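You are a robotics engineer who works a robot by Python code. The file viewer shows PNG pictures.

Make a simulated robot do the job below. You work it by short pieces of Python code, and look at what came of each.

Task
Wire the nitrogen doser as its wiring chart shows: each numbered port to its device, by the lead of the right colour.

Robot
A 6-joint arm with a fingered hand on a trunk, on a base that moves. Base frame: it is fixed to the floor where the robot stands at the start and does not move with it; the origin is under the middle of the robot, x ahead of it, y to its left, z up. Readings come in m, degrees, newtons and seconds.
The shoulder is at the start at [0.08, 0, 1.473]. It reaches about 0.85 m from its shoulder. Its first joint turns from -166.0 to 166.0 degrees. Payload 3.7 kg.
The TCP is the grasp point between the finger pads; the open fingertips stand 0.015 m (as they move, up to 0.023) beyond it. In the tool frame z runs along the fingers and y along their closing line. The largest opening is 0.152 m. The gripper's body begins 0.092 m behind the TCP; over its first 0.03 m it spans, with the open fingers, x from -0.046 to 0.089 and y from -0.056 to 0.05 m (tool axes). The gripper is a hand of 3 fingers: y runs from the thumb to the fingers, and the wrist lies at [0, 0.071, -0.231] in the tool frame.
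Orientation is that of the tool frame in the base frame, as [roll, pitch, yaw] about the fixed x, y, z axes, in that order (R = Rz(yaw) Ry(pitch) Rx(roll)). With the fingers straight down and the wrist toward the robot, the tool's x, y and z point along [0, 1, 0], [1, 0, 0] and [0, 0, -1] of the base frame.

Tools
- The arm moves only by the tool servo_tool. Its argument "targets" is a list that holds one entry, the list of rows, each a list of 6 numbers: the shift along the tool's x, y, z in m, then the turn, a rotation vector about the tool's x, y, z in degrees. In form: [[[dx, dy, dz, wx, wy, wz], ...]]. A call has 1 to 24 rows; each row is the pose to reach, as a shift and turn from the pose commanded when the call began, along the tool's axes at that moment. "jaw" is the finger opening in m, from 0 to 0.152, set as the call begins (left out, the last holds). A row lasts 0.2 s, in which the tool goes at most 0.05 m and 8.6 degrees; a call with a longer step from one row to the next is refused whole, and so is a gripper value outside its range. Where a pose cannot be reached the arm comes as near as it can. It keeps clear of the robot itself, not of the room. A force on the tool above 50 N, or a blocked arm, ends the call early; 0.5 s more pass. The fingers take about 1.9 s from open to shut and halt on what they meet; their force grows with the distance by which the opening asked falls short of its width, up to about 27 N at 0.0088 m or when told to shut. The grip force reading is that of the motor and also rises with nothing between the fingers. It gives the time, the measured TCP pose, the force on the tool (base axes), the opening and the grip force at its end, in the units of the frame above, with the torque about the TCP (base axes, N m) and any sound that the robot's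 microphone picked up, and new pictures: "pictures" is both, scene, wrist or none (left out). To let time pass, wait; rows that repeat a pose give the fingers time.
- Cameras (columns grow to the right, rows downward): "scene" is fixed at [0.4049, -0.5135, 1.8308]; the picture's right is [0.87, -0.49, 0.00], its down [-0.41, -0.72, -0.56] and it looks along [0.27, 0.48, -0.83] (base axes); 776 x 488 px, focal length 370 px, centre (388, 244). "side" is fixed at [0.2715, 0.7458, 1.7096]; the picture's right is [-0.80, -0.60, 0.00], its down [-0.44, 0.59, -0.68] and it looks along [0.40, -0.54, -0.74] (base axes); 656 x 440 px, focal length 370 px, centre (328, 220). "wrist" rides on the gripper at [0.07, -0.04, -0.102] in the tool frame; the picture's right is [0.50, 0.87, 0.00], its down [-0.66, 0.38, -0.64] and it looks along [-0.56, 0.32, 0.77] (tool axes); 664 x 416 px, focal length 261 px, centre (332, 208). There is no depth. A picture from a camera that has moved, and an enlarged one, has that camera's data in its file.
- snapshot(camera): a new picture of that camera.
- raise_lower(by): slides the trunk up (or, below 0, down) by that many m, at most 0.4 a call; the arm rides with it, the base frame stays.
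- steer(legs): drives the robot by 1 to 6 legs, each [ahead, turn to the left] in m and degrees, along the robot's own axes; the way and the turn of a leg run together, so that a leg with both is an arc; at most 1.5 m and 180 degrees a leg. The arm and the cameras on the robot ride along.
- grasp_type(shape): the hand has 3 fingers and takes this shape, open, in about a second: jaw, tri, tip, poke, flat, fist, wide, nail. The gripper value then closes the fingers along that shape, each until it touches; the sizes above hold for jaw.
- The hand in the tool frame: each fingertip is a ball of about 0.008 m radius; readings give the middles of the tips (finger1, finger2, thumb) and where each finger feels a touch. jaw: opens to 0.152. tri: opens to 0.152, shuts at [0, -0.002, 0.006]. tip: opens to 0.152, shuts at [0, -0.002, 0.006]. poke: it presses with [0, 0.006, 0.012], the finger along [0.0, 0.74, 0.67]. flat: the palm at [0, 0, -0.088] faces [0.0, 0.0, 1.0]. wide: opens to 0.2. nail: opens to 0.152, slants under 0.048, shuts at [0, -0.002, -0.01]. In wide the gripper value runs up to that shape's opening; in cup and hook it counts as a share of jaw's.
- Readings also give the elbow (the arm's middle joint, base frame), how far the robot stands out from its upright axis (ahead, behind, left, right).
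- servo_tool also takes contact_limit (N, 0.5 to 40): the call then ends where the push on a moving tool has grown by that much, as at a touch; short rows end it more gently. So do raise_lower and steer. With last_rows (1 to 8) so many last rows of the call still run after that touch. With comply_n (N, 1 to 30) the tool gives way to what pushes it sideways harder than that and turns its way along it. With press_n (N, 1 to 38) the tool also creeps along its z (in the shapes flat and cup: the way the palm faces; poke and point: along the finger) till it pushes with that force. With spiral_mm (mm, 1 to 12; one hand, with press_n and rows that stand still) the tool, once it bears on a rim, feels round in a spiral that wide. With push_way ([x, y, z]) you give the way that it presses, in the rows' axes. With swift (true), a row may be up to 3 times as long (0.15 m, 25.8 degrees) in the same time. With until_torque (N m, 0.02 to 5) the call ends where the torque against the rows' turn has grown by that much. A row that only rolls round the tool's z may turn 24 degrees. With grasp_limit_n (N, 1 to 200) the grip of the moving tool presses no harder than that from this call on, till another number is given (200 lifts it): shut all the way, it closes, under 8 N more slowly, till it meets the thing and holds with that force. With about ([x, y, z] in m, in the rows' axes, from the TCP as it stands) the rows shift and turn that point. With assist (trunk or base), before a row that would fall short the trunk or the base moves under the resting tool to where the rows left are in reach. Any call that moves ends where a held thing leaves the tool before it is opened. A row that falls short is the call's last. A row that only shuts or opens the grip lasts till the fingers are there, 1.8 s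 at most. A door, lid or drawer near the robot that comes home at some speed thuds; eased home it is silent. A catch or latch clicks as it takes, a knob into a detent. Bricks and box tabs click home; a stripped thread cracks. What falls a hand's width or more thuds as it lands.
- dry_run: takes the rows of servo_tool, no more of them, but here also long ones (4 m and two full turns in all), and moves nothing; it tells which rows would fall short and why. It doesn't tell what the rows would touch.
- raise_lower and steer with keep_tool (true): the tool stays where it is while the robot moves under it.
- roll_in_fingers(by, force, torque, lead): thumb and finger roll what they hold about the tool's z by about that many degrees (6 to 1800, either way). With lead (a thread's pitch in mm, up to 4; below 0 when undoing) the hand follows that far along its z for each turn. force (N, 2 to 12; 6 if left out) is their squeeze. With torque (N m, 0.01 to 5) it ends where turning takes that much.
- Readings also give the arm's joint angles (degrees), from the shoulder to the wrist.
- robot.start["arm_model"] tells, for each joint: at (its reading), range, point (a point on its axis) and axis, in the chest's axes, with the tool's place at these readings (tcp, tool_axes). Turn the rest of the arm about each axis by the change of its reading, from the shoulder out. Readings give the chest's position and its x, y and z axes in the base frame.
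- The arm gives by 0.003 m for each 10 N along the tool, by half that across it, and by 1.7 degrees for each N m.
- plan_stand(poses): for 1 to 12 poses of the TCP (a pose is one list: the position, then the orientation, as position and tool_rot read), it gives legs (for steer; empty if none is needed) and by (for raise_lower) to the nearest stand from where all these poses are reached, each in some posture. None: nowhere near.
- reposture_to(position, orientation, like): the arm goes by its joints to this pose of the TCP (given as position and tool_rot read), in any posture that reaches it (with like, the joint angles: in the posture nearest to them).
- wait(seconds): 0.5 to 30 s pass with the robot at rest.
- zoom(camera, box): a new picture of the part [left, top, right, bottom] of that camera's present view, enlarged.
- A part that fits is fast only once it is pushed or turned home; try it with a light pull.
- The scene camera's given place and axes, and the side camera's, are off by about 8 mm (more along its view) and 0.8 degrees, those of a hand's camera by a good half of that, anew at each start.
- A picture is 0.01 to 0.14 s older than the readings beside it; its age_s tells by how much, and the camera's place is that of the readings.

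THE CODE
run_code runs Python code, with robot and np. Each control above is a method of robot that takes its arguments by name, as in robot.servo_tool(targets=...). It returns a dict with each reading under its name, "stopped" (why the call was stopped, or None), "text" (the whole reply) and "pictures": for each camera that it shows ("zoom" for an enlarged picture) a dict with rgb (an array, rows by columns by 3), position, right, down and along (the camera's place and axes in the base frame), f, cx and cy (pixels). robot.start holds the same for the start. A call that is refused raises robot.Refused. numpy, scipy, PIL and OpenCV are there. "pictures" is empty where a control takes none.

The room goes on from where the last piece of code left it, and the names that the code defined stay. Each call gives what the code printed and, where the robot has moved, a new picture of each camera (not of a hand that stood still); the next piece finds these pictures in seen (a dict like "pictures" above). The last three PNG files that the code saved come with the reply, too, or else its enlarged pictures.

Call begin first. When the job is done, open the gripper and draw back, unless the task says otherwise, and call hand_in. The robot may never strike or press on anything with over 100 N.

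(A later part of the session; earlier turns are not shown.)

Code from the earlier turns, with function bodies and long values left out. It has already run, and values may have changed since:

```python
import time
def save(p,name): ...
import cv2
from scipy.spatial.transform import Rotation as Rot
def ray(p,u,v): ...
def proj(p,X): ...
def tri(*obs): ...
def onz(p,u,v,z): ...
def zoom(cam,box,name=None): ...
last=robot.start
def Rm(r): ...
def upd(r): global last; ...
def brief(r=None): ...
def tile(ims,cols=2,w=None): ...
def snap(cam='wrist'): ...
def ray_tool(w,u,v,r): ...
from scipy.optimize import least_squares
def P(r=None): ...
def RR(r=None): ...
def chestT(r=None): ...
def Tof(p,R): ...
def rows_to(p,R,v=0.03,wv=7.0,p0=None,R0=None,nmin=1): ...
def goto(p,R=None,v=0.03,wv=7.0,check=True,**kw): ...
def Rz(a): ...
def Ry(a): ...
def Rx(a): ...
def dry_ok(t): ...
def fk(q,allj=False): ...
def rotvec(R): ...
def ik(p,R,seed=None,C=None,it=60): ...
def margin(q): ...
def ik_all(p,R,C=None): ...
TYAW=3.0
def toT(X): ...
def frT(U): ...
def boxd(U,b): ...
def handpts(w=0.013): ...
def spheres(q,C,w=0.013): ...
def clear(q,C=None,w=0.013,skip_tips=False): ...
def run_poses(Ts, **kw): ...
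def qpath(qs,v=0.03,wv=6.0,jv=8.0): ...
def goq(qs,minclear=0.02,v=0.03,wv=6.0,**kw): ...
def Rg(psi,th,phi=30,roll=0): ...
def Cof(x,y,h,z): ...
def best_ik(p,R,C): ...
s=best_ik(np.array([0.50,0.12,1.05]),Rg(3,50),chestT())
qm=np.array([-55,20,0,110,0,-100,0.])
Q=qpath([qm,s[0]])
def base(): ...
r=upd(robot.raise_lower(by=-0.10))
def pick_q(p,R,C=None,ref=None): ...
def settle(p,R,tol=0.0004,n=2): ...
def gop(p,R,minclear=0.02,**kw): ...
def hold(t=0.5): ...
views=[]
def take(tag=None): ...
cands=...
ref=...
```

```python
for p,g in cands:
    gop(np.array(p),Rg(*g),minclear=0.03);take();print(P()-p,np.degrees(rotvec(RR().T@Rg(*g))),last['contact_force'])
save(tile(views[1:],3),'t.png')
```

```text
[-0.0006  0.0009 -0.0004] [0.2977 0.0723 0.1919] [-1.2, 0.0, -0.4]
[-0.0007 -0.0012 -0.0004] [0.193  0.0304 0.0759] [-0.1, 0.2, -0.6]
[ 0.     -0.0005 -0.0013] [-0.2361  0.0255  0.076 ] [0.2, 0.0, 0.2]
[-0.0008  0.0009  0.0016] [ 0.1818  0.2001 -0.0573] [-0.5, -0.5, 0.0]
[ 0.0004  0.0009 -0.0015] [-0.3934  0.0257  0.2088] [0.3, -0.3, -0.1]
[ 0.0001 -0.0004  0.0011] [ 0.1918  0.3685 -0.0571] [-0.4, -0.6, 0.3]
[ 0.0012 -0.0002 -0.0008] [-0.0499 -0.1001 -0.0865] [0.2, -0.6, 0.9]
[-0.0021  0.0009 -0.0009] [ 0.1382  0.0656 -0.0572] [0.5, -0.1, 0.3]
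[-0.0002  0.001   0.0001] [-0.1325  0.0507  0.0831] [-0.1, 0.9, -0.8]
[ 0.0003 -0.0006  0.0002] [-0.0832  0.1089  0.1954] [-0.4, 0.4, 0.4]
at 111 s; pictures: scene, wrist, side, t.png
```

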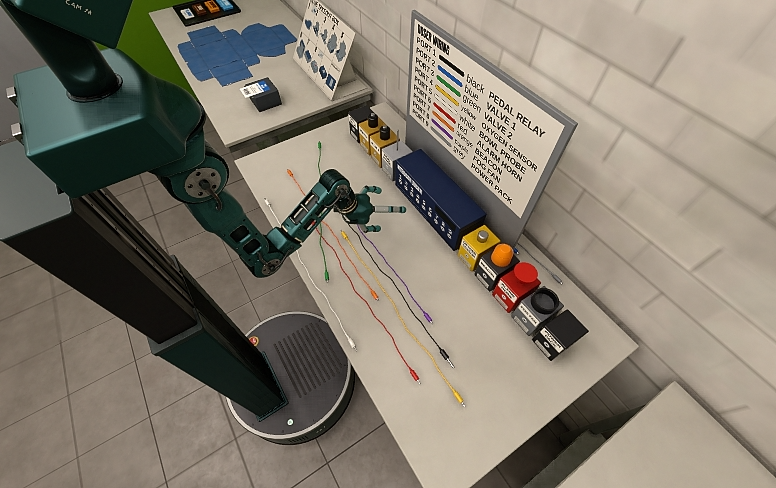

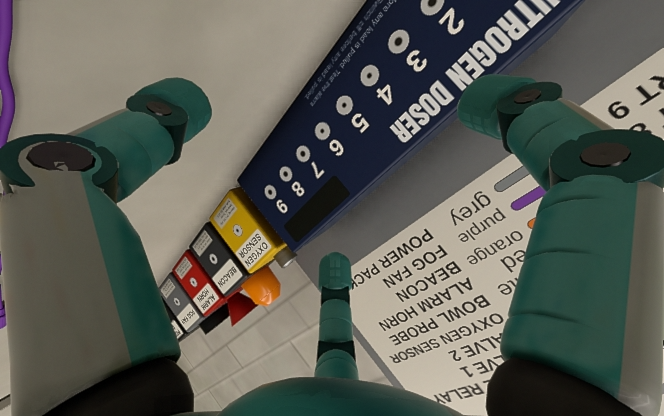

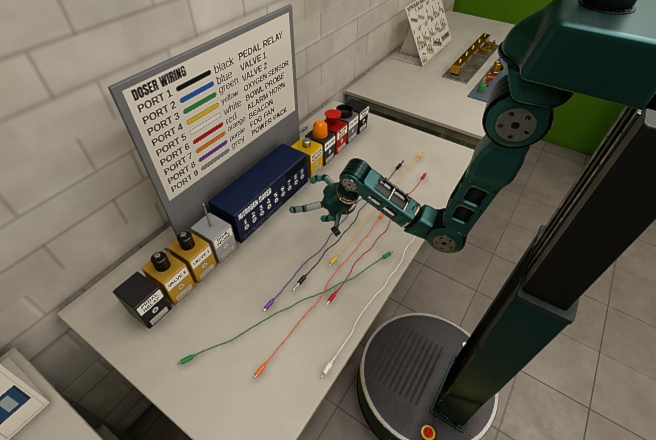

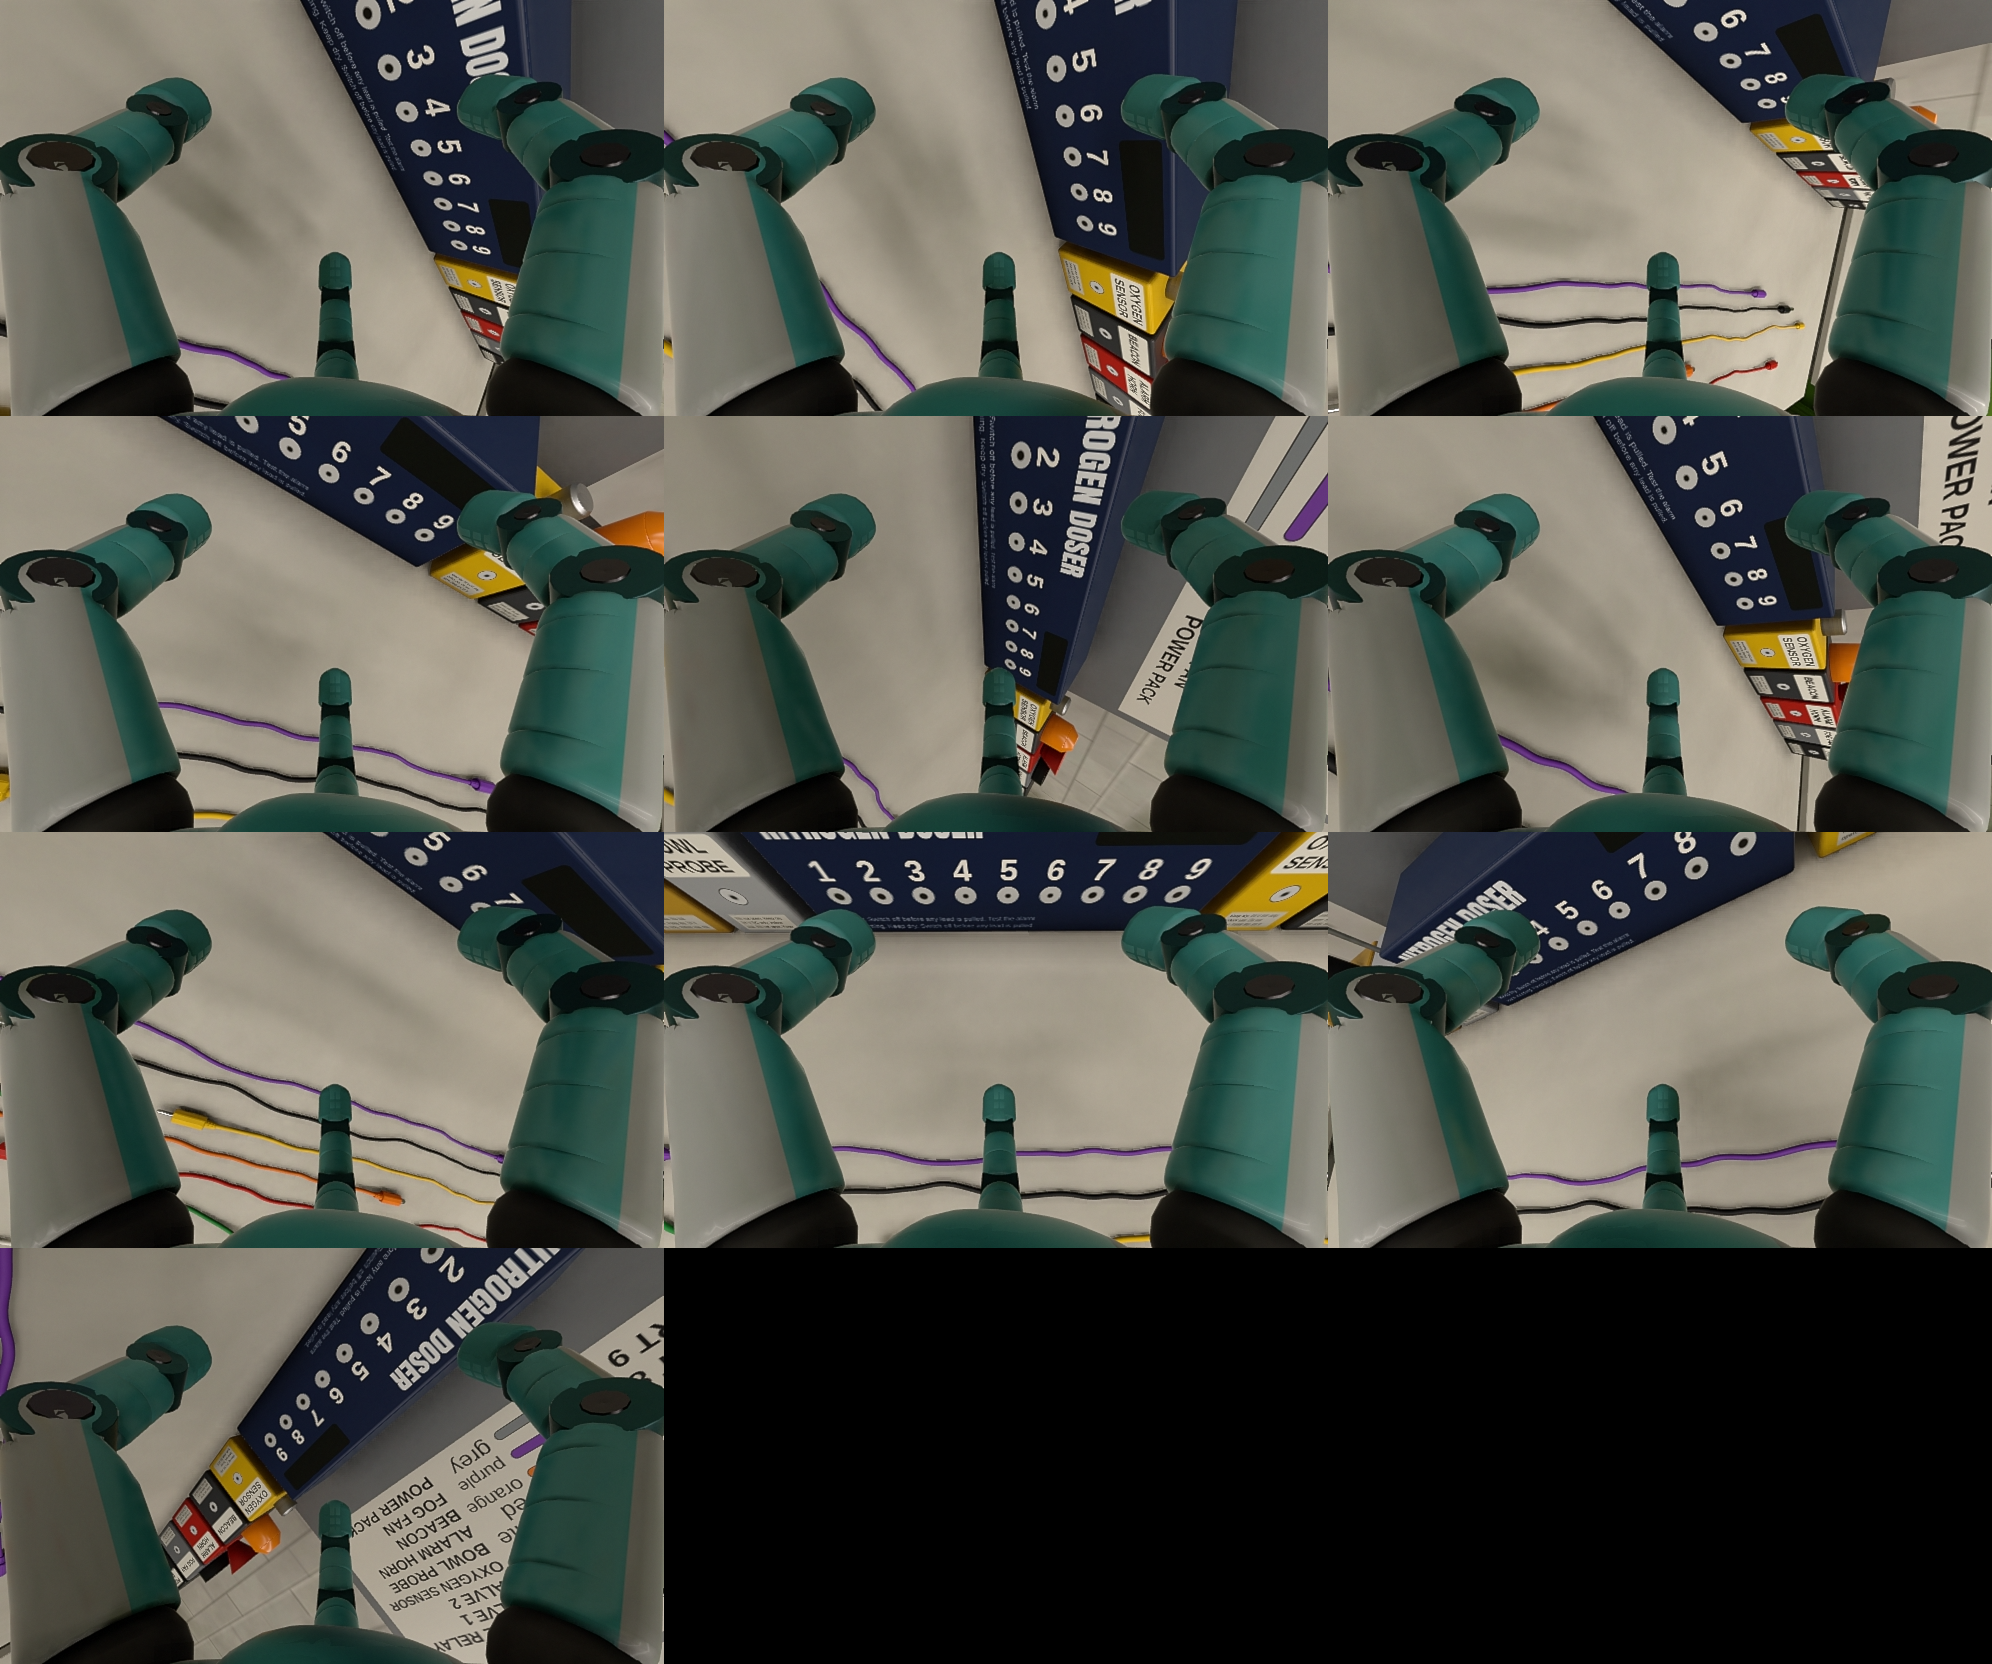

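```python
def rectify(pic,O,ex,ey,half,res=0.00025):
    hx,hy=half if np.ndim(half) else (half,half)
    xs=np.arange(-round(hx/res),round(hx/res)+1)*res;ys=np.arange(-round(hy/res),round(hy/res)+1)*res
    X=O+xs[None,:,None]*ex+ys[:,None,None]*ey
    uv=proj(pic,X).astype(np.float32)-0.5
    return cv2.remap(pic['rgb'],uv[...,0],uv[...,1],cv2.INTER_CUBIC)
AX=Rz(TYAW)@[1,0,0];LF=Rz(TYAW)@[0,1,0];UP=np.array([0,0,1.])
def ringT(res,ro=0.0085,ri=0.003,pad=0.0105):
    n=round(pad/res);y,x=np.mgrid[-n:n+1,-n:n+1]*res;r=np.hypot(x,y)
    return cv2.GaussianBlur(((r<ro)&(r>ri)).astype(np.float32),(0,0),0.0005/res)
def find_ring(pic,X,search=0.012,res=0.00025):
    im=rectify(pic,X,-LF,-UP,search+0.0105,res);g=im.astype(np.float32).min(2)
    m=cv2.matchTemplate(g,ringT(res),cv2.TM_CCOEFF_NORMED);_,s,_,(i,j)=cv2.minMaxLoc(m)
    if not(0<i<m.shape[1]-1 and 0<j<m.shape[0]-1): return None,0
    di=0.5*(m[j,i-1]-m[j,i+1])/(m[j,i-1]-2*m[j,i]+m[j,i+1]);dj=0.5*(m[j-1,i]-m[j+1,i])/(m[j-1,i]-2*m[j,i]+m[j+1,i])
    c=(m.shape[0]-1)/2
    return X-LF*(i+di-c)*res-UP*(j+dj-c)*res,s
ports=np.array([[0.925,0.14,0.843]])+np.outer(np.arange(4,-5,-1)*0.036,LF)
ims=[rectify(v,ports[4],-LF,-UP,(0.2,0.03),0.0004) for v in views]
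save(np.vstack(ims),'t.png')
# nominal mount
for v in views[:3]:
    Rc=np.array([v['right'],v['down'],v['along']]).T
    print(v['R'].T@(v['position']-v['p']),(v['R'].T@Rc).T.ravel())
```

```text
[ 0.0697 -0.0397 -0.1012] [ 0.4996  0.8664  0.0012 -0.6639  0.3837 -0.6418 -0.5564  0.3198  0.7669]
[ 0.0705 -0.0399 -0.1019] [ 0.4986  0.8668  0.0004 -0.6638  0.3822 -0.6429 -0.5574  0.3203  0.766 ]
[ 0.0692 -0.0411 -0.1002] [ 0.4995  0.8663  0.0006 -0.6631  0.3827 -0.6433 -0.5575  0.3211  0.7656]
at 111 s; pictures: t.png
```

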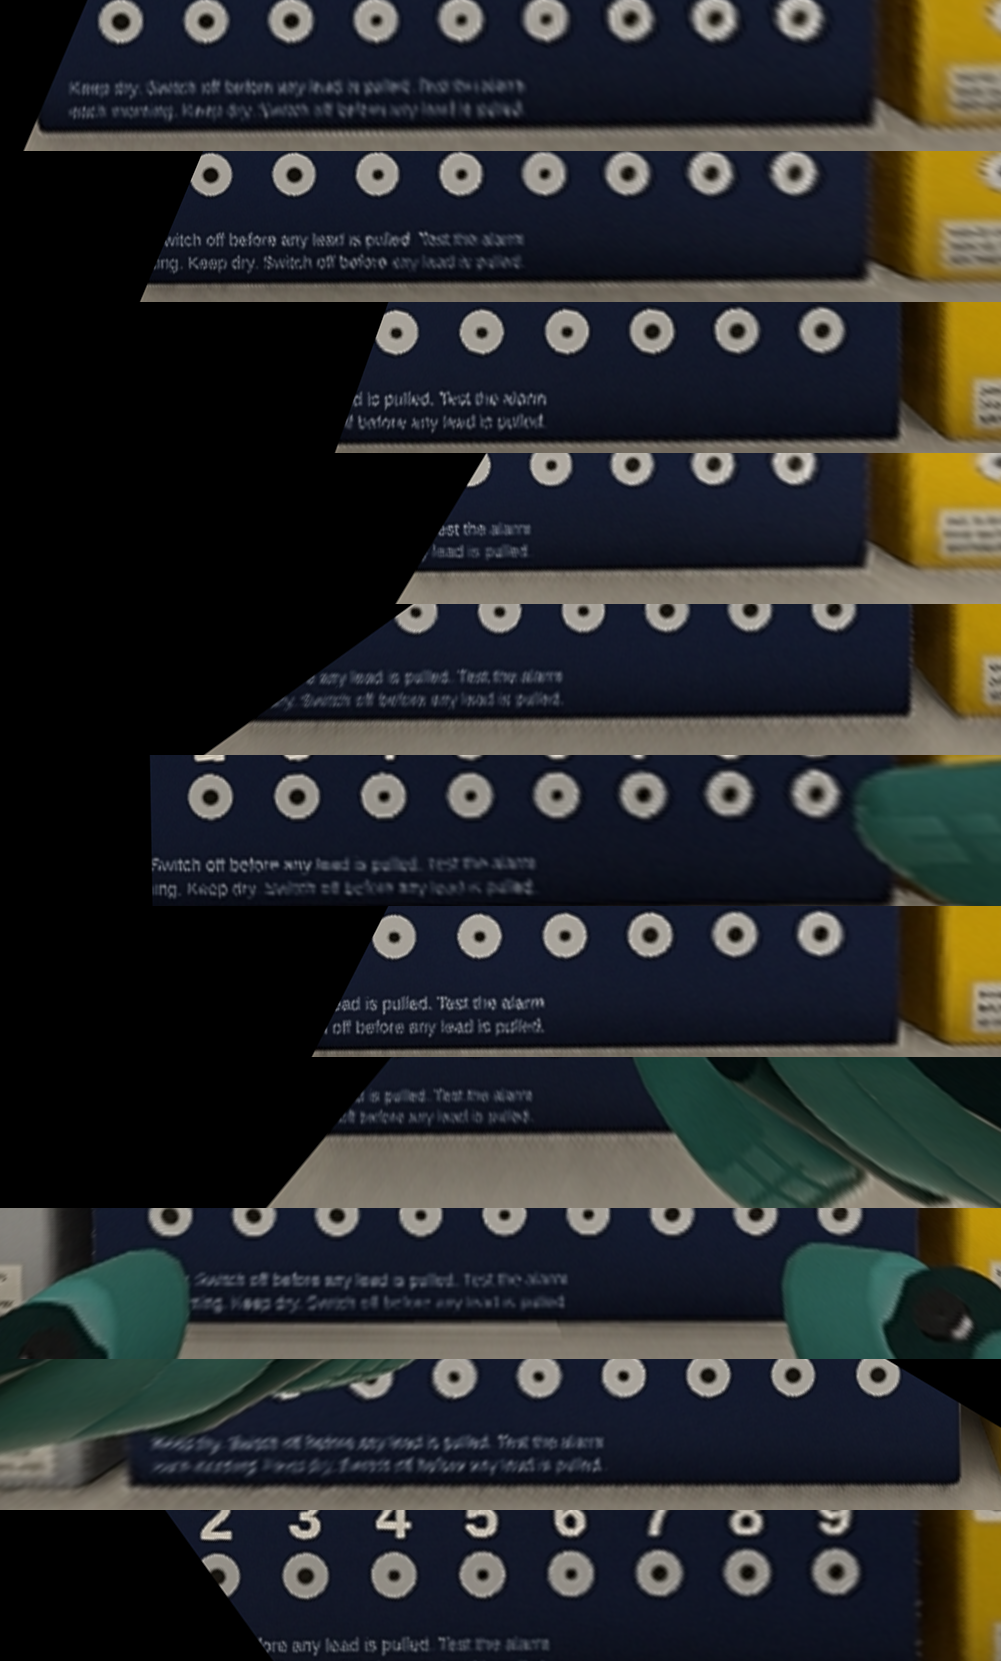

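```python
man={0:{0:(343,20),2:(374,94),4:(397,150),8:(431,228)},1:{1:(370,17),2:(390,68),4:(420,148),8:(459,244)},8:{0:(176,63),2:(257,63),4:(344,63),6:(430,63),8:(512,63)},10:{2:(399,41),4:(344,105),8:(270,191)},9:{8:(415,11),6:(327,58),4:(259,96)}}
def camR(v): return Rot.from_matrix(np.array([v['right'],v['down'],v['along']]).T).as_matrix()
HE=np.zeros(6)
def fix(v,he=None):
    he=HE if he is None else he
    if v.get('fixed') : return v
    Rc=camR(v);o=dict(v);R2=Rc@Rot.from_rotvec(he[3:6]).as_matrix()
    o['position']=np.array(v['position'])+Rc@he[:3];o['right'],o['down'],o['along']=R2.T;o['fixed']=True
    return o
def portsof(x): return x[:3]+np.outer(np.arange(4,-5,-1)*x[4],Rz(x[3])@[0,1,0])
def fit(obs):
    def f(x):
        pp=portsof(x[6:]);vs={i:fix(views[i],x[:6]) for i in set(o[0] for o in obs)}
        return np.concatenate([proj(vs[i],pp[k])-uv for i,k,uv in obs])
    s=least_squares(f,np.r_[HE,0.925,0.14,0.85,3,0.034],loss='soft_l1',f_scale=0.5,x_scale=[.01]*9+[1,.001])
    return s
obs=[(i,k,np.array(uv)+0.5) for i in man for k,uv in man[i].items()]
s=fit(obs);print(s.x,np.std(s.fun))
for it in range(2):
    HE=s.x[:6];ports=portsof(s.x[6:]);obs=[]
    for i,v in enumerate(views):
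        vf=fix(v)
        for k in range(9):
            uv=proj(vf,ports[k])
            if not(12<uv[0]<650 and 14<uv[1]<400): continue
            X,sc_=find_ring(vf,ports[k],0.005)
            if sc_>0.8: obs.append((i,k,proj(vf,X)))
    s=fit(obs);print(len(obs),s.x,np.std(s.fun))
HE=s.x[:6];ports=portsof(s.x[6:])
res=s.fun.reshape(-1,2)
for i in range(len(views)): 
    m=[j for j,o in enumerate(obs) if o[0]==i]
    if m: print(i,len(m),res[m].mean(0),res[m].std(0))
J=s.jac;print(np.sqrt(np.diag(np.linalg.inv(J.T@J)))*np.std(s.fun))
```

```text
[-0.0029  0.0036  0.0038 -0.0149  0.0005  0.0113  0.9336  0.1384  0.85    2.4631  0.0363] 1.1150343339487419
69 [-0.0026  0.0061  0.0056 -0.0045  0.001   0.0102  0.9336  0.1383  0.8499  2.8218  0.0362] 0.7557276705077667
68 [-0.0028  0.0061  0.0058 -0.0041  0.0015  0.01    0.9336  0.1384  0.8498  2.8328  0.0362] 0.7451879079232928
0 9 [0.0089 0.5689] [0.0526 0.1279]
1 8 [-0.0413 -0.2131] [0.056  0.3746]
2 5 [1.2845 0.065 ] [0.0672 0.0679]
3 4 [-0.2188  0.0882] [0.2274 0.194 ]
4 5 [-0.4456  0.2929] [0.0825 0.097 ]
5 8 [ 0.0294 -1.5054] [0.027  0.2542]
6 6 [-0.4714  0.3369] [0.0582 0.1406]
7 2 [-1.6605  2.034 ] [0.1659 0.2255]
8 9 [ 0.6775 -1.3934] [0.3928 0.4584]
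9 5 [-0.2775  0.2368] [0.0858 0.089 ]
10 7 [0.2215 0.048 ] [0.1801 0.0371]
[0.0008 0.001  0.0009 0.0038 0.0026 0.0028 0.0007 0.0002 0.0005 0.1928 0.0001]
at 111 s; pictures: none, as the robot has not moved
```

```python
MP=np.mean([v['R'].T@(v['position']-v['p']) for v in views],0);MR=Rot.from_matrix([v['R'].T@camR(v) for v in views]).mean().as_matrix()
print(MP,MR.T)
print(np.std([v['R'].T@(v['position']-v['p']) for v in views],0),np.std([np.degrees(rotvec(MR.T@v['R'].T@camR(v))) for v in views],0))
for v in views: print(np.round(1000*(v['position']-v['p']-v['R']@MP),2))
vb=[dict(v) for v in views]
for a in (0,0.5,1):
    for v,o in zip(views,vb):
        v['position']=(1-a)*o['position']+a*(o['p']+o['R']@MP)
        R2=Rot.from_matrix([camR(o),o['R']@MR]).mean(weights=[1-a+1e-9,a+1e-9]).as_matrix();v['right'],v['down'],v['along']=R2.T
    s=fit(obs);print(a,s.x,np.std(s.fun))
views[:]=vb
for k in range(3):
    r=hold();w=snap();w2=zoom('wrist',[100,100,300,300]);print(r['position'],r['tool_rot'],w['position'],w2['position'],w['along'])
print(robot.snapshot(camera='wrist').keys())
```

```text
[ 0.0696 -0.0404 -0.1018] [[ 0.5001  0.866  -0.0006]
 [-0.6631  0.3825 -0.6434]
 [-0.557   0.3222  0.7655]]
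[0.0007 0.0008 0.0012] [0.0889 0.0748 0.069 ]
[ 0.81 -0.45 -0.16]
[0.56 0.08 0.79]
[ 0.44  0.59 -1.71]
[-0.05  1.53 -0.01]
[ 1.01 -1.43 -0.28]
[-1.4  -1.42  1.59]
[-0.01  0.22 -0.88]
[-0.2   0.58  2.1 ]
[ 0.73  0.91 -1.34]
[-0.62 -0.92  0.61]
[ 0.44 -0.21 -0.4 ]
0 [-0.0028  0.0061  0.0058 -0.0041  0.0015  0.01    0.9336  0.1384  0.8498  2.8328  0.0362] 0.7451879134653694
0.5 [-0.0017  0.0052  0.0057 -0.0073 -0.0016  0.0073  0.9334  0.1385  0.85    2.8173  0.0361] 0.40745849533884204
1 [-0.0006  0.0049  0.0054 -0.0092 -0.0041  0.0045  0.9331  0.1385  0.8503  2.8771  0.0362] 0.6318821318047343
[0.7803, 0.1394, 0.9303] [125.5, 8.4, 98.8] [0.6646 0.1948 0.9457] [0.6646 0.1948 0.9457] [ 0.8892 -0.4466 -0.0985]
[0.7803, 0.1394, 0.9302] [125.5, 8.4, 98.8] [0.6646 0.1948 0.9456] [0.6646 0.1948 0.9456] [ 0.8892 -0.4467 -0.0986]
[0.7803, 0.1394, 0.9302] [125.5, 8.4, 98.8] [0.6646 0.1948 0.9456] [0.6646 0.1948 0.9456] [ 0.8892 -0.4466 -0.0986]
dict_keys(['stopped', 'text', 'taken', 'pictures'])
at 112 s; pictures: scene, wrist, side, 131_zoom.png, 134_zoom.png, 137_zoom.png
```

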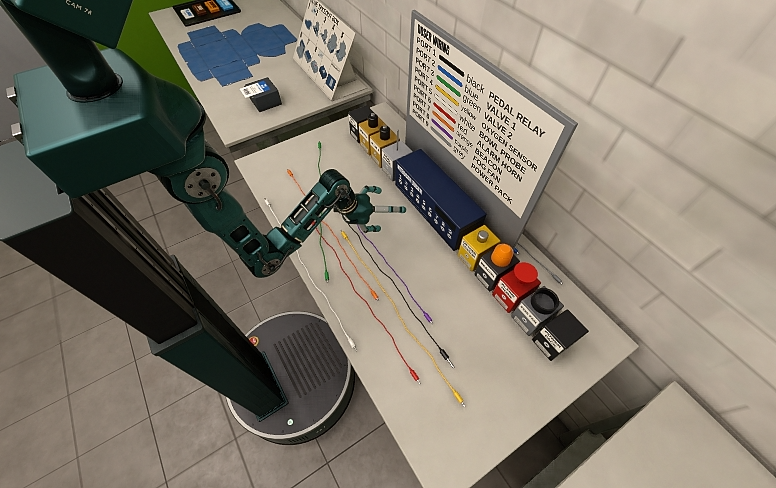

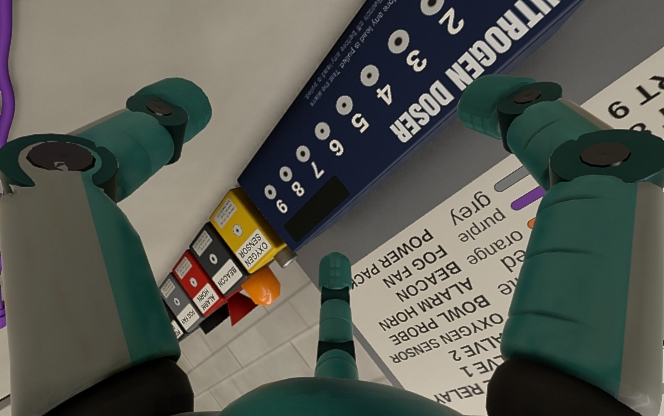

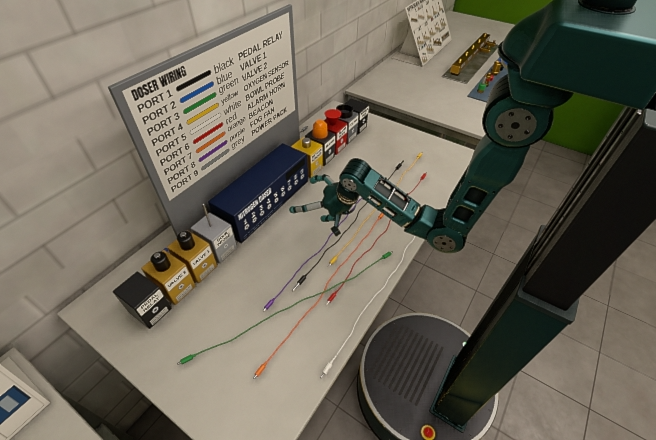

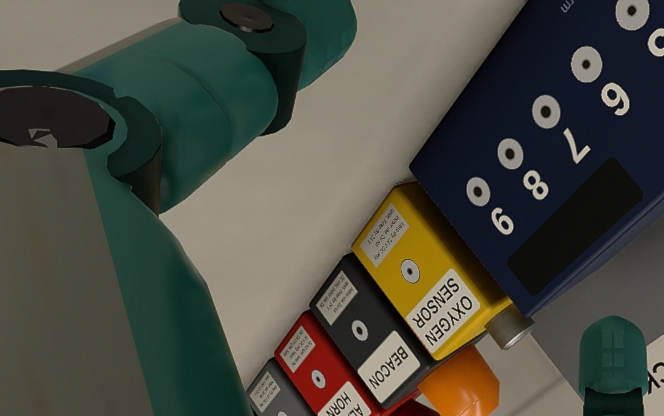

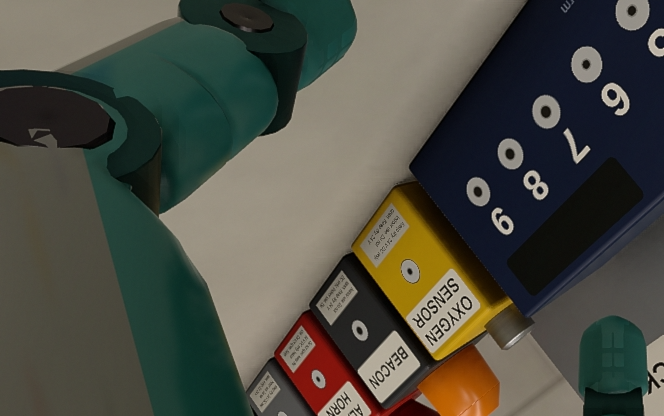

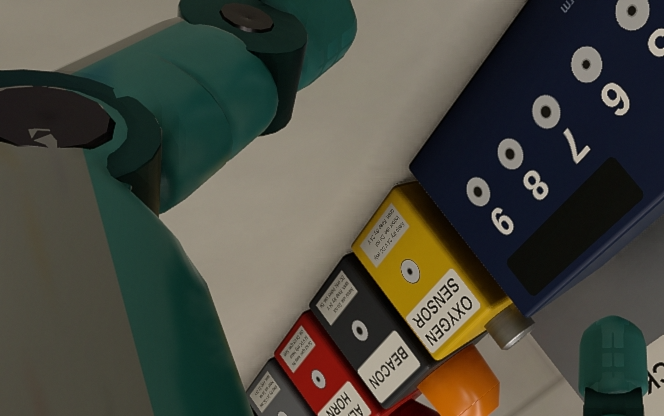

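```python
HE=np.array([-0.0017,0.0052,0.0057,-0.0073,-0.0016,0.0073])
CP=MP+MR@HE[:3];CR=MR@Rot.from_rotvec(HE[3:]).as_matrix()
TYAW=2.82;TO=np.array([0.9334,0.1385,0.80]);AX=Rz(TYAW)@[1,0,0];LF=Rz(TYAW)@[0,1,0]
ports=portsof(np.array([0.9334,0.1385,0.85,2.82,0.0361]))
def calw(w,r=None):
    r=r or last
    Ra=camR(w)@MR.T;R=Rot.from_matrix([Ra,Rm(r)]).mean().as_matrix()
    p=(np.array(w['position'])-R@MP+P(r))/2
    o=dict(w);o['p']=p;o['R']=R;o['position']=p+R@CP;o['right'],o['down'],o['along']=(R@CR).T;o['fixed']=True
    return o
def look(): 
    return calw(snap())
def boxat(pic,X,half,asp=None):
    H,W=pic['rgb'].shape[:2];u,v=proj(pic,X);hw=half;hh=half*H/W
    u=np.clip(u,hw,W-hw);v=np.clip(v,hh,H-hh)
    return [round(u-hw),round(v-hh),round(u+hw),round(v+hh)]
def wzoom(X,half=60,w=None):
    w=w or look();return calw(zoom('wrist',boxat(w,X,half)))
def grid(pic,step=50):
    im=(pic['rgb'] if isinstance(pic,dict) else pic).copy()
    for x in range(0,im.shape[1],step):
        cv2.line(im,(x,0),(x,8),(255,0,255),1)
        if x%(2*step)==0: cv2.putText(im,str(x),(x+2,20),0,0.35,(255,0,255),1)
    for y in range(0,im.shape[0],step):
        cv2.line(im,(0,y),(8,y),(255,0,255),1)
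        if y%(2*step)==0: cv2.putText(im,str(y),(10,y+4),0,0.35,(255,0,255),1)
    return im
Xb=np.array([0.685,0.315,0.807])
pics=[]
for p,g in [([0.685,0.315,0.87],(0,20,30)),([0.685,0.315,0.87],(-20,10,-60))]:
    gop(np.array(p),Rg(*g));hold();w=look();pics.append((w,wzoom(Xb,90,w)))
save(tile([grid(x) for pr in pics for x in pr]),'t.png')
```

```text
at 128 s; pictures: scene, wrist, side, t.png
```

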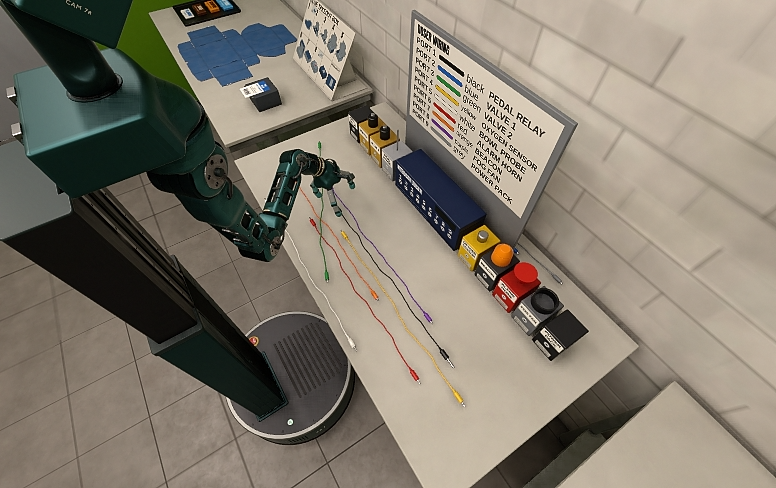

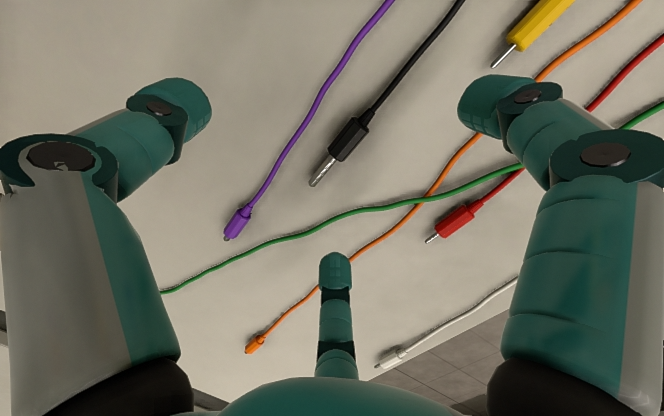

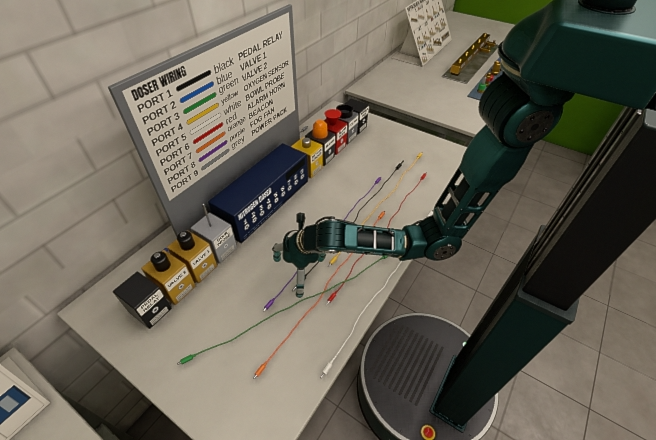

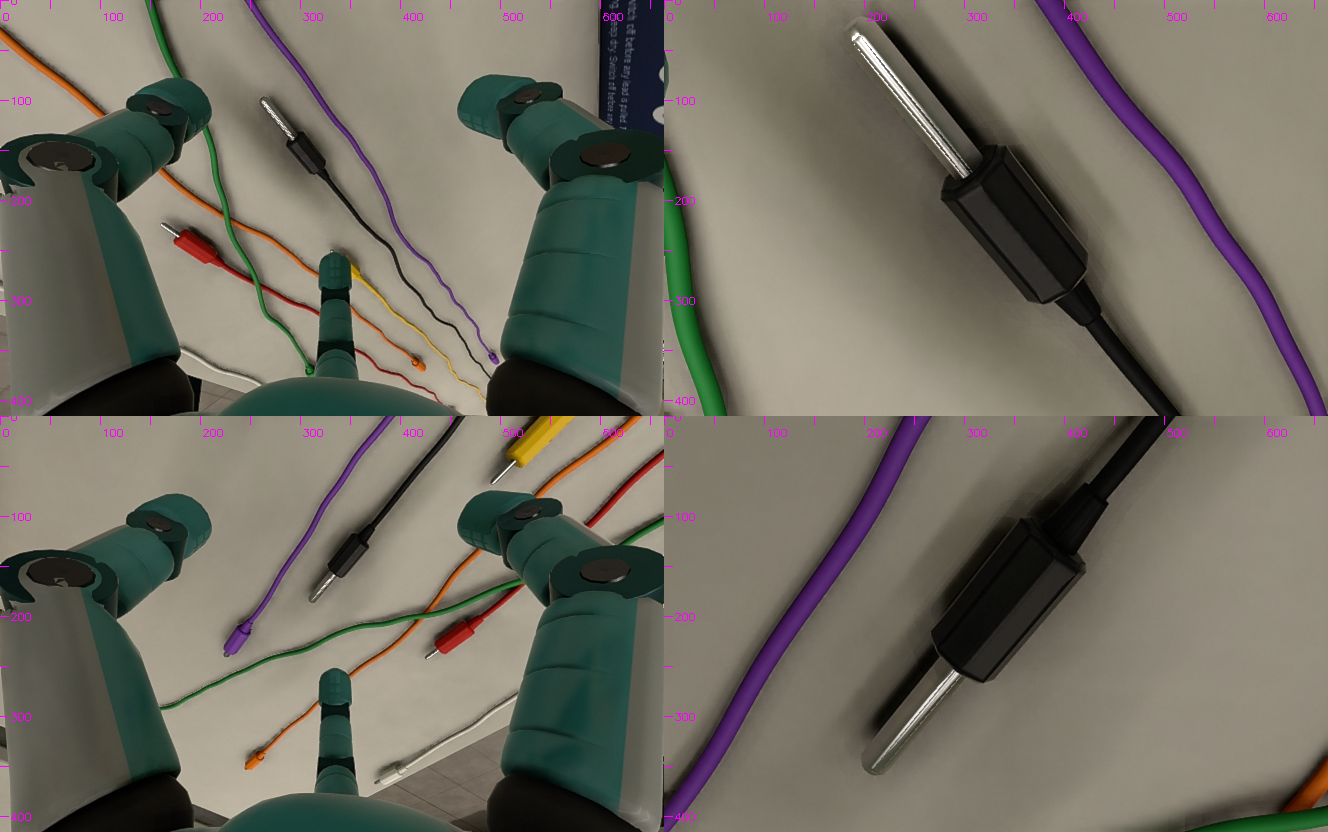

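```python
A,B=pics[0][1],pics[1][1]
pts={}
for n,a,b in [('tip',(193,20),(205,355)),('front',(309,168),(298,238)),('rear',(400,283),(389,126)),('boot',(429,319),(433,73))]:
    X,e=tri((A,*a),(B,*b));pts[n]=X;print(n,X,e,np.linalg.norm(X-pts['tip']))
for nm,pic,a,b,X in [('bodyA',A,(300,225),(365,178),pts['front']),('bodyB',B,(305,160),(372,216),pts['rear']),('pinA',A,(238,103),(264,84),pts['tip']),('cable',A,(455,362),(468,352),pts['boot'])]:
    d=np.linalg.norm(X-pic['position']);print(nm,d*np.linalg.norm(ray(pic,*a)[1]-ray(pic,*b)[1]))
A0,B0=pics[0][0],pics[1][0]
print('red tip',tri((A0,162,224),(B0,426,241)),'red rear',tri((A0,214,260),(B0,471,211)))
# all table plugs from fixed cams, calibrated later
z1=wzoom(np.array([0.575,0.31,0.807]),60);z2=wzoom(np.array([0.705,0.42,0.807]),60)
save(tile([grid(z1),grid(z2)]),'t.png')
```

```text
tip [0.6846 0.3539 0.8088] [0.0005, 0.0005] 0.0
front [0.6859 0.3235 0.8067] [0.0001, 0.0001] 0.03048573289080846
rear [0.6874 0.2967 0.81  ] [0.0004, 0.0004] 0.05729259211691256
boot [0.6877 0.2858 0.8083] [0.0003, 0.0003] 0.06815570526107818
bodyA 0.014399698128409804
bodyB 0.01516931399245486
pinA 0.005283080357437114
cable 0.0032583257260277677
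red tip (array([0.5814, 0.3306, 0.8051]), [0.0004, 0.0004]) red rear (array([0.585 , 0.2888, 0.8108]), [0.0001, 0.0001])
at 128 s; pictures: t.png
```

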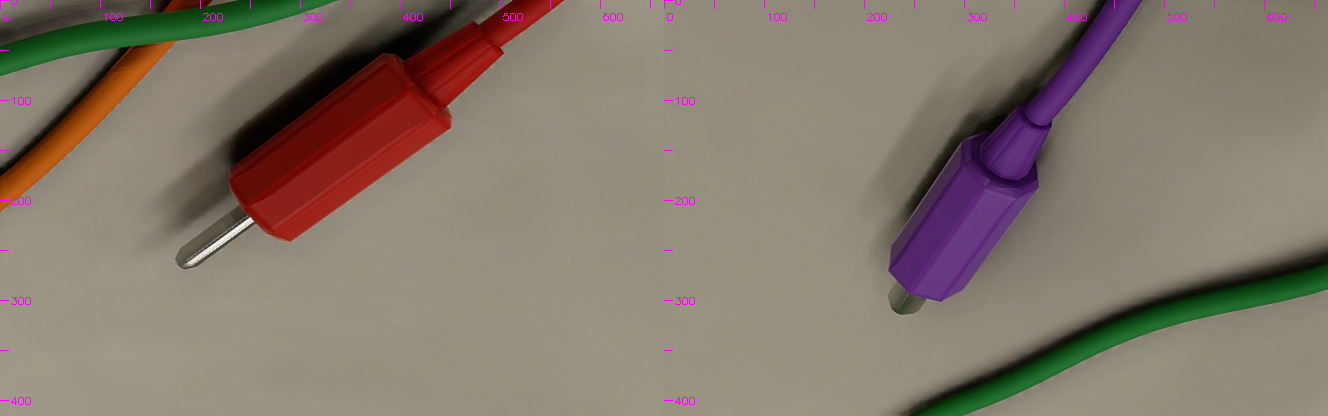

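```python
BOX={'table':([-0.48,-0.72,-0.04],[0.235,0.68,0.0]),'doser':([0,-0.185,0],[0.13,0.185,0.135]),'devL':([0,0.18,0],[0.1,0.54,0.18]),'devR':([0,-0.62,0],[0.1,-0.18,0.18]),'chart':([0.13,-0.3,0],[0.16,0.3,0.62]),'wall':([0.25,-2,-1],[0.5,2,2])}
Xp=np.array([0.738,-0.19,0.807])
gop(Xp+[0,0.02,0.075],Rg(-87,50),minclear=0.01);hold();brief()
upd(robot.servo_tool(targets=[[[0]*6]*2],jaw=0.06))
w=look();z=wzoom(Xp,70,w)
save(tile([grid(w),grid(z)]),'t.png')
```

```text
t 141.5 p [ 0.737  -0.1672  0.8835] rot [149.1, -41.7, -45.0] F [0.5, 0.0, 0.0] M [0.01, 0.01, 0.0] w 0.1171 gf 0.1 q [20.8, 5.9, 0.0, 96.5, -10.7, -61.1, 115.7] stop None
at 144 s; pictures: scene, wrist, side, t.png
```

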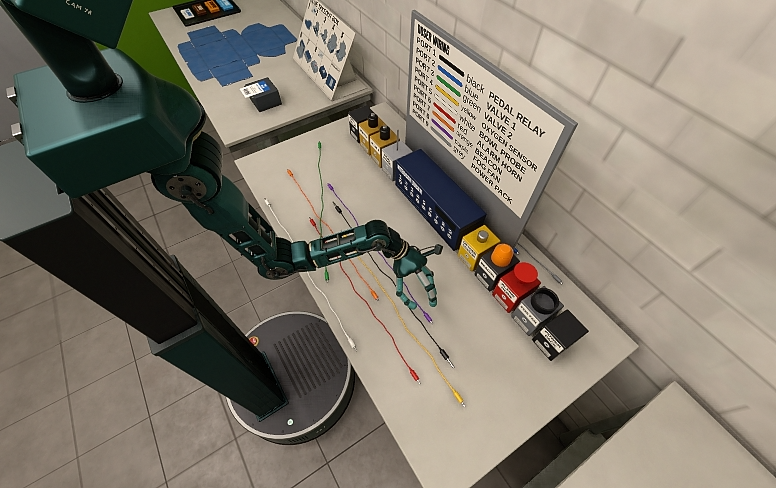

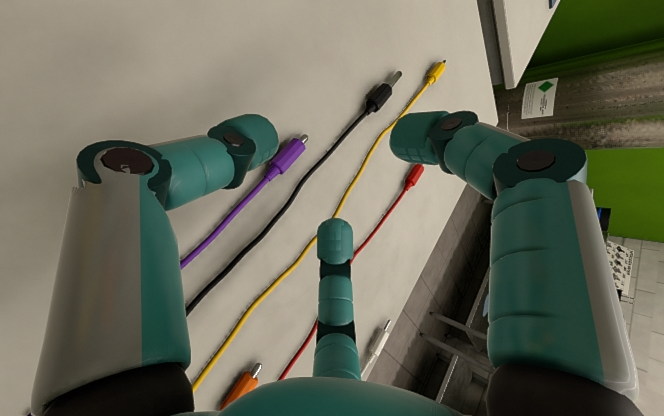

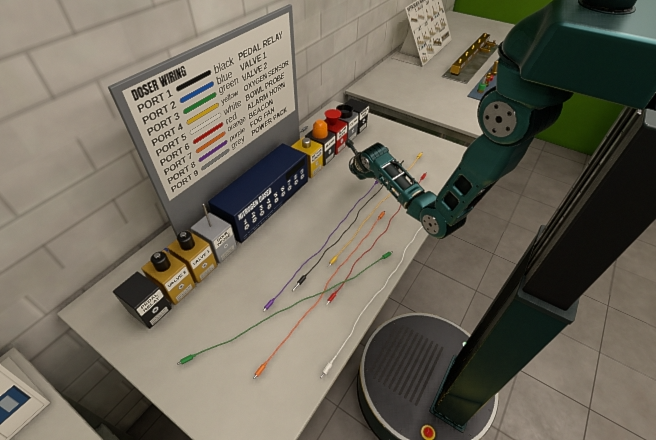

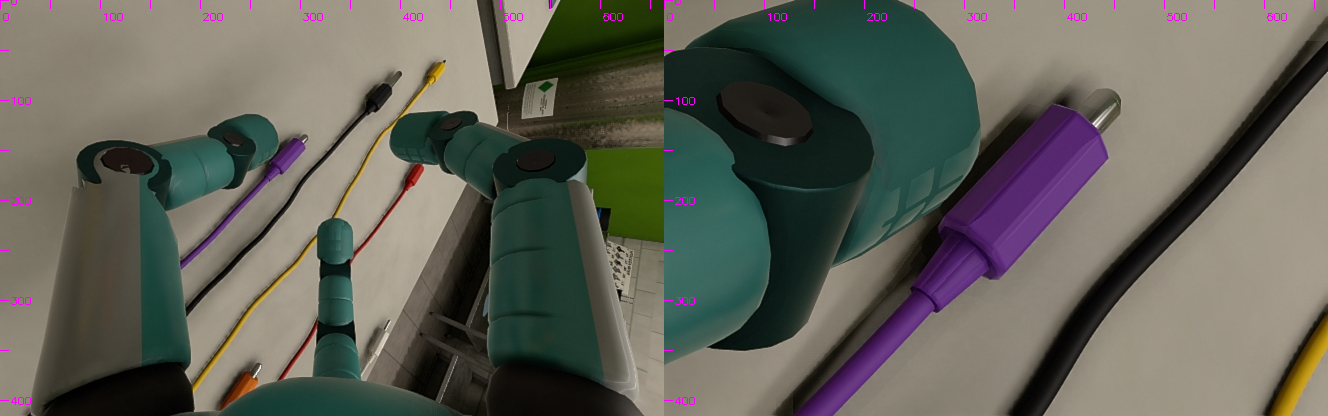

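```python
from scipy.ndimage import map_coordinates
from scipy.optimize import minimize
PIN={'black':(0.030,0.0032),'red':(0.0145,0.00175),'yellow':(0.0145,0.00175),'white':(0.0145,0.00175)}
for c in ['purple','orange','green','blue','grey']: PIN[c]=(0.0095,0.00275)
BL=0.028;BR_=0.0079
def sig(x): return 1/(1+np.exp(-np.clip(x,-30,30)))
def fg(im,color):
    f=cv2.GaussianBlur(im,(0,0),0.7).astype(np.float32)/255;hsv=cv2.cvtColor(f,cv2.COLOR_RGB2HSV);h,s,v=hsv[...,0],hsv[...,1],hsv[...,2]
    def hu(c,wd): return sig((wd-np.abs((h-c+180)%360-180))/2)
    if color=='purple': return hu(280,30)*sig((s-0.33)/0.04)*sig((v-0.08)/0.02)
    if color=='red': return hu(0,13)*sig((s-0.52)/0.05)*sig((v-0.12)/0.02)
    if color=='orange': return hu(23,12)*sig((s-0.58)/0.05)*sig((v-0.2)/0.03)
    if color=='yellow': return hu(47,13)*sig((s-0.58)/0.05)*sig((v-0.2)/0.03)
    if color=='green': return hu(125,27)*sig((s-0.38)/0.05)*sig((v-0.1)/0.02)
    if color=='blue': return hu(214,18)*sig((s-0.5)/0.05)*sig((v-0.12)/0.02)
    if color=='black': return sig((0.2-v)/0.02)*sig((0.02-(f[...,1]-f[...,0]))/0.008)
    if color=='white': return sig((v-0.74)/0.02)*sig((0.25-s)/0.03)
    if color=='grey': return sig((0.075-s)/0.015)*sig((v-0.13)/0.02)*sig((0.68-v)/0.02)
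def ringpts(x,r,n=12,ph=0):
    a=np.arange(n)*2*np.pi/n+ph;return np.c_[np.full(n,x),r*np.cos(a),r*np.sin(a)]
def parts(color,hexa=True):
    n,r=(6,BR_) if hexa else (16,0.00755)
    body=np.vstack([ringpts(0,r-0.0008,n),ringpts(-0.0008,r,n),ringpts(-BL+0.0008,r,n),ringpts(-BL,r-0.0008,n)])
    boot=np.vstack([ringpts(-BL,0.0042),ringpts(-BL-0.011,0.0027)])
    L,pr=PIN[color];pin=np.vstack([ringpts(0,pr),ringpts(L-pr*0.7,pr),ringpts(L,pr*0.4)])
    return body,boot,pin
def Rplug(yaw,pitch=0,roll=0): return Rz(yaw)@Ry(-pitch)@Rx(roll)
def hull2(uv): return cv2.convexHull(uv.astype(np.float32)).reshape(-1,2).astype(float)
def contour(H,n):
    E=np.roll(H,-1,0)-H;l=np.linalg.norm(E,axis=1)+1e-9;c=np.r_[0,np.cumsum(l)];s=(np.arange(n)+0.5)/n*c[-1]
    i=np.searchsorted(c,s)-1;p=H[i]+E[i]*((s-c[i])/l[i])[:,None];nn=np.c_[E[i,1],-E[i,0]]/l[i][:,None]
    nn*=np.sign(((p-H.mean(0))*nn).sum(1))[:,None]
    return p,nn,c[-1]
def inhull(H,p):
    E=np.roll(H,-1,0)-H;cr=E[None,:,0]*(p[:,None,1]-H[None,:,1])-E[None,:,1]*(p[:,None,0]-H[None,:,0])
    return (cr>=0).all(1)|(cr<=0).all(1)
def silscore(pic,F,O,R,pr,dl,off=(0,0)):
    Hs=[hull2(proj(pic,O+x@R.T)+off) for x in pr[:2]]
    p,n,L=contour(Hs[0],100);m=~inhull(Hs[1],p)
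    p2,n2,L2=contour(Hs[1],36);m2=~inhull(Hs[0],p2)
    wts=np.r_[m*L/100,m2*L2/36];p=np.r_[p,p2];n=np.r_[n,n2]
    a=p-n*dl-0.5;b=p+n*dl-0.5
    fa=map_coordinates(F,[a[:,1],a[:,0]],order=1);fb=map_coordinates(F,[b[:,1],b[:,0]],order=1)
    return float(((fa-fb)*wts).sum()/wts.sum())
def pxmm(pic,O): return pic['f']/((O-pic['position'])@pic['along'])*0.001
def overlay(pic,O,R,color,hexa=True,off=(0,0),im=None,col=(0,255,255)):
    im=pic['rgb'].copy() if im is None else im
    for x in parts(color,hexa):
        H=hull2(proj(pic,O+x@R.T)+off);cv2.polylines(im,[np.round((H-0.5)*8).astype(np.int32)],True,col,1,cv2.LINE_AA,3)
    return im
def fit_table(pic,color,O0,yaw0,z=0.8073,search=0.02,F=None,ysearch=25):
    F0=fg(pic['rgb'],color) if F is None else F;k=pxmm(pic,np.array(O0));pr=parts(color)
    Fs={s:cv2.GaussianBlur(F0,(0,0),max(0.7,s*k)) for s in (2.0,0.8,0.25)}
    def sc(x,s): return -silscore(pic,Fs[s],np.array([x[0]/1000,x[1]/1000,z]),Rplug(x[2]),pr,max(1.2,s*k))
    g=np.arange(-search,search+1e-6,0.004)*1000
    c=[(sc(x,2.0),x) for x in ([O0[0]*1000+a,O0[1]*1000+b,yaw0+y] for a in g for b in g for y in np.arange(-ysearch,ysearch+1,12.5 if ysearch else 1))]
    c.sort(key=lambda t:t[0]);best=None
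    for _,x in c[:3]:
        x=np.array(x)
        for s in (2.0,0.8,0.25):
            r=minimize(sc,x,args=(s,),method='Nelder-Mead',options=dict(initial_simplex=x+np.r_[np.zeros((1,3)),np.diag([1,1,3])*s],xatol=0.02,fatol=1e-4));x=r.x
        if best is None or r.fun<best.fun: best=r
    x=best.x
    return np.array([x[0]/1000,x[1]/1000,z]),float(x[2]),-best.fun
t0=time.time()
Op,yp,s=fit_table(z,'purple',[0.738,-0.205,0.807],-87);print(Op,yp,s,time.time()-t0)
ims=[overlay(z,Op,Rplug(yp),'purple')]
for pic in (A,B):
    Ob,yb,s=fit_table(pic,'black',pts['front'],93,search=0.008);print(Ob,yb,s);ims.append(overlay(pic,Ob,Rplug(yb),'black'))
Or,yr,s=fit_table(z1,'red',[0.582,0.316,0.807],93,search=0.008);print(Or,yr,s);ims.append(overlay(z1,Or,Rplug(yr),'red'))
save(tile(ims),'t.png')
```

```text
[ 0.7356 -0.2093  0.8073] -90.54202463360107 0.21101952305827265 1.1217844486236572
[0.6863 0.3243 0.8073] 91.55614404695785 0.33188334861359164
[0.6865 0.3244 0.8073] 95.71472095734637 0.17421497520004892
[0.5816 0.3172 0.8073] 93.63414880594905 0.27321046435050134
at 144 s; pictures: t.png
```

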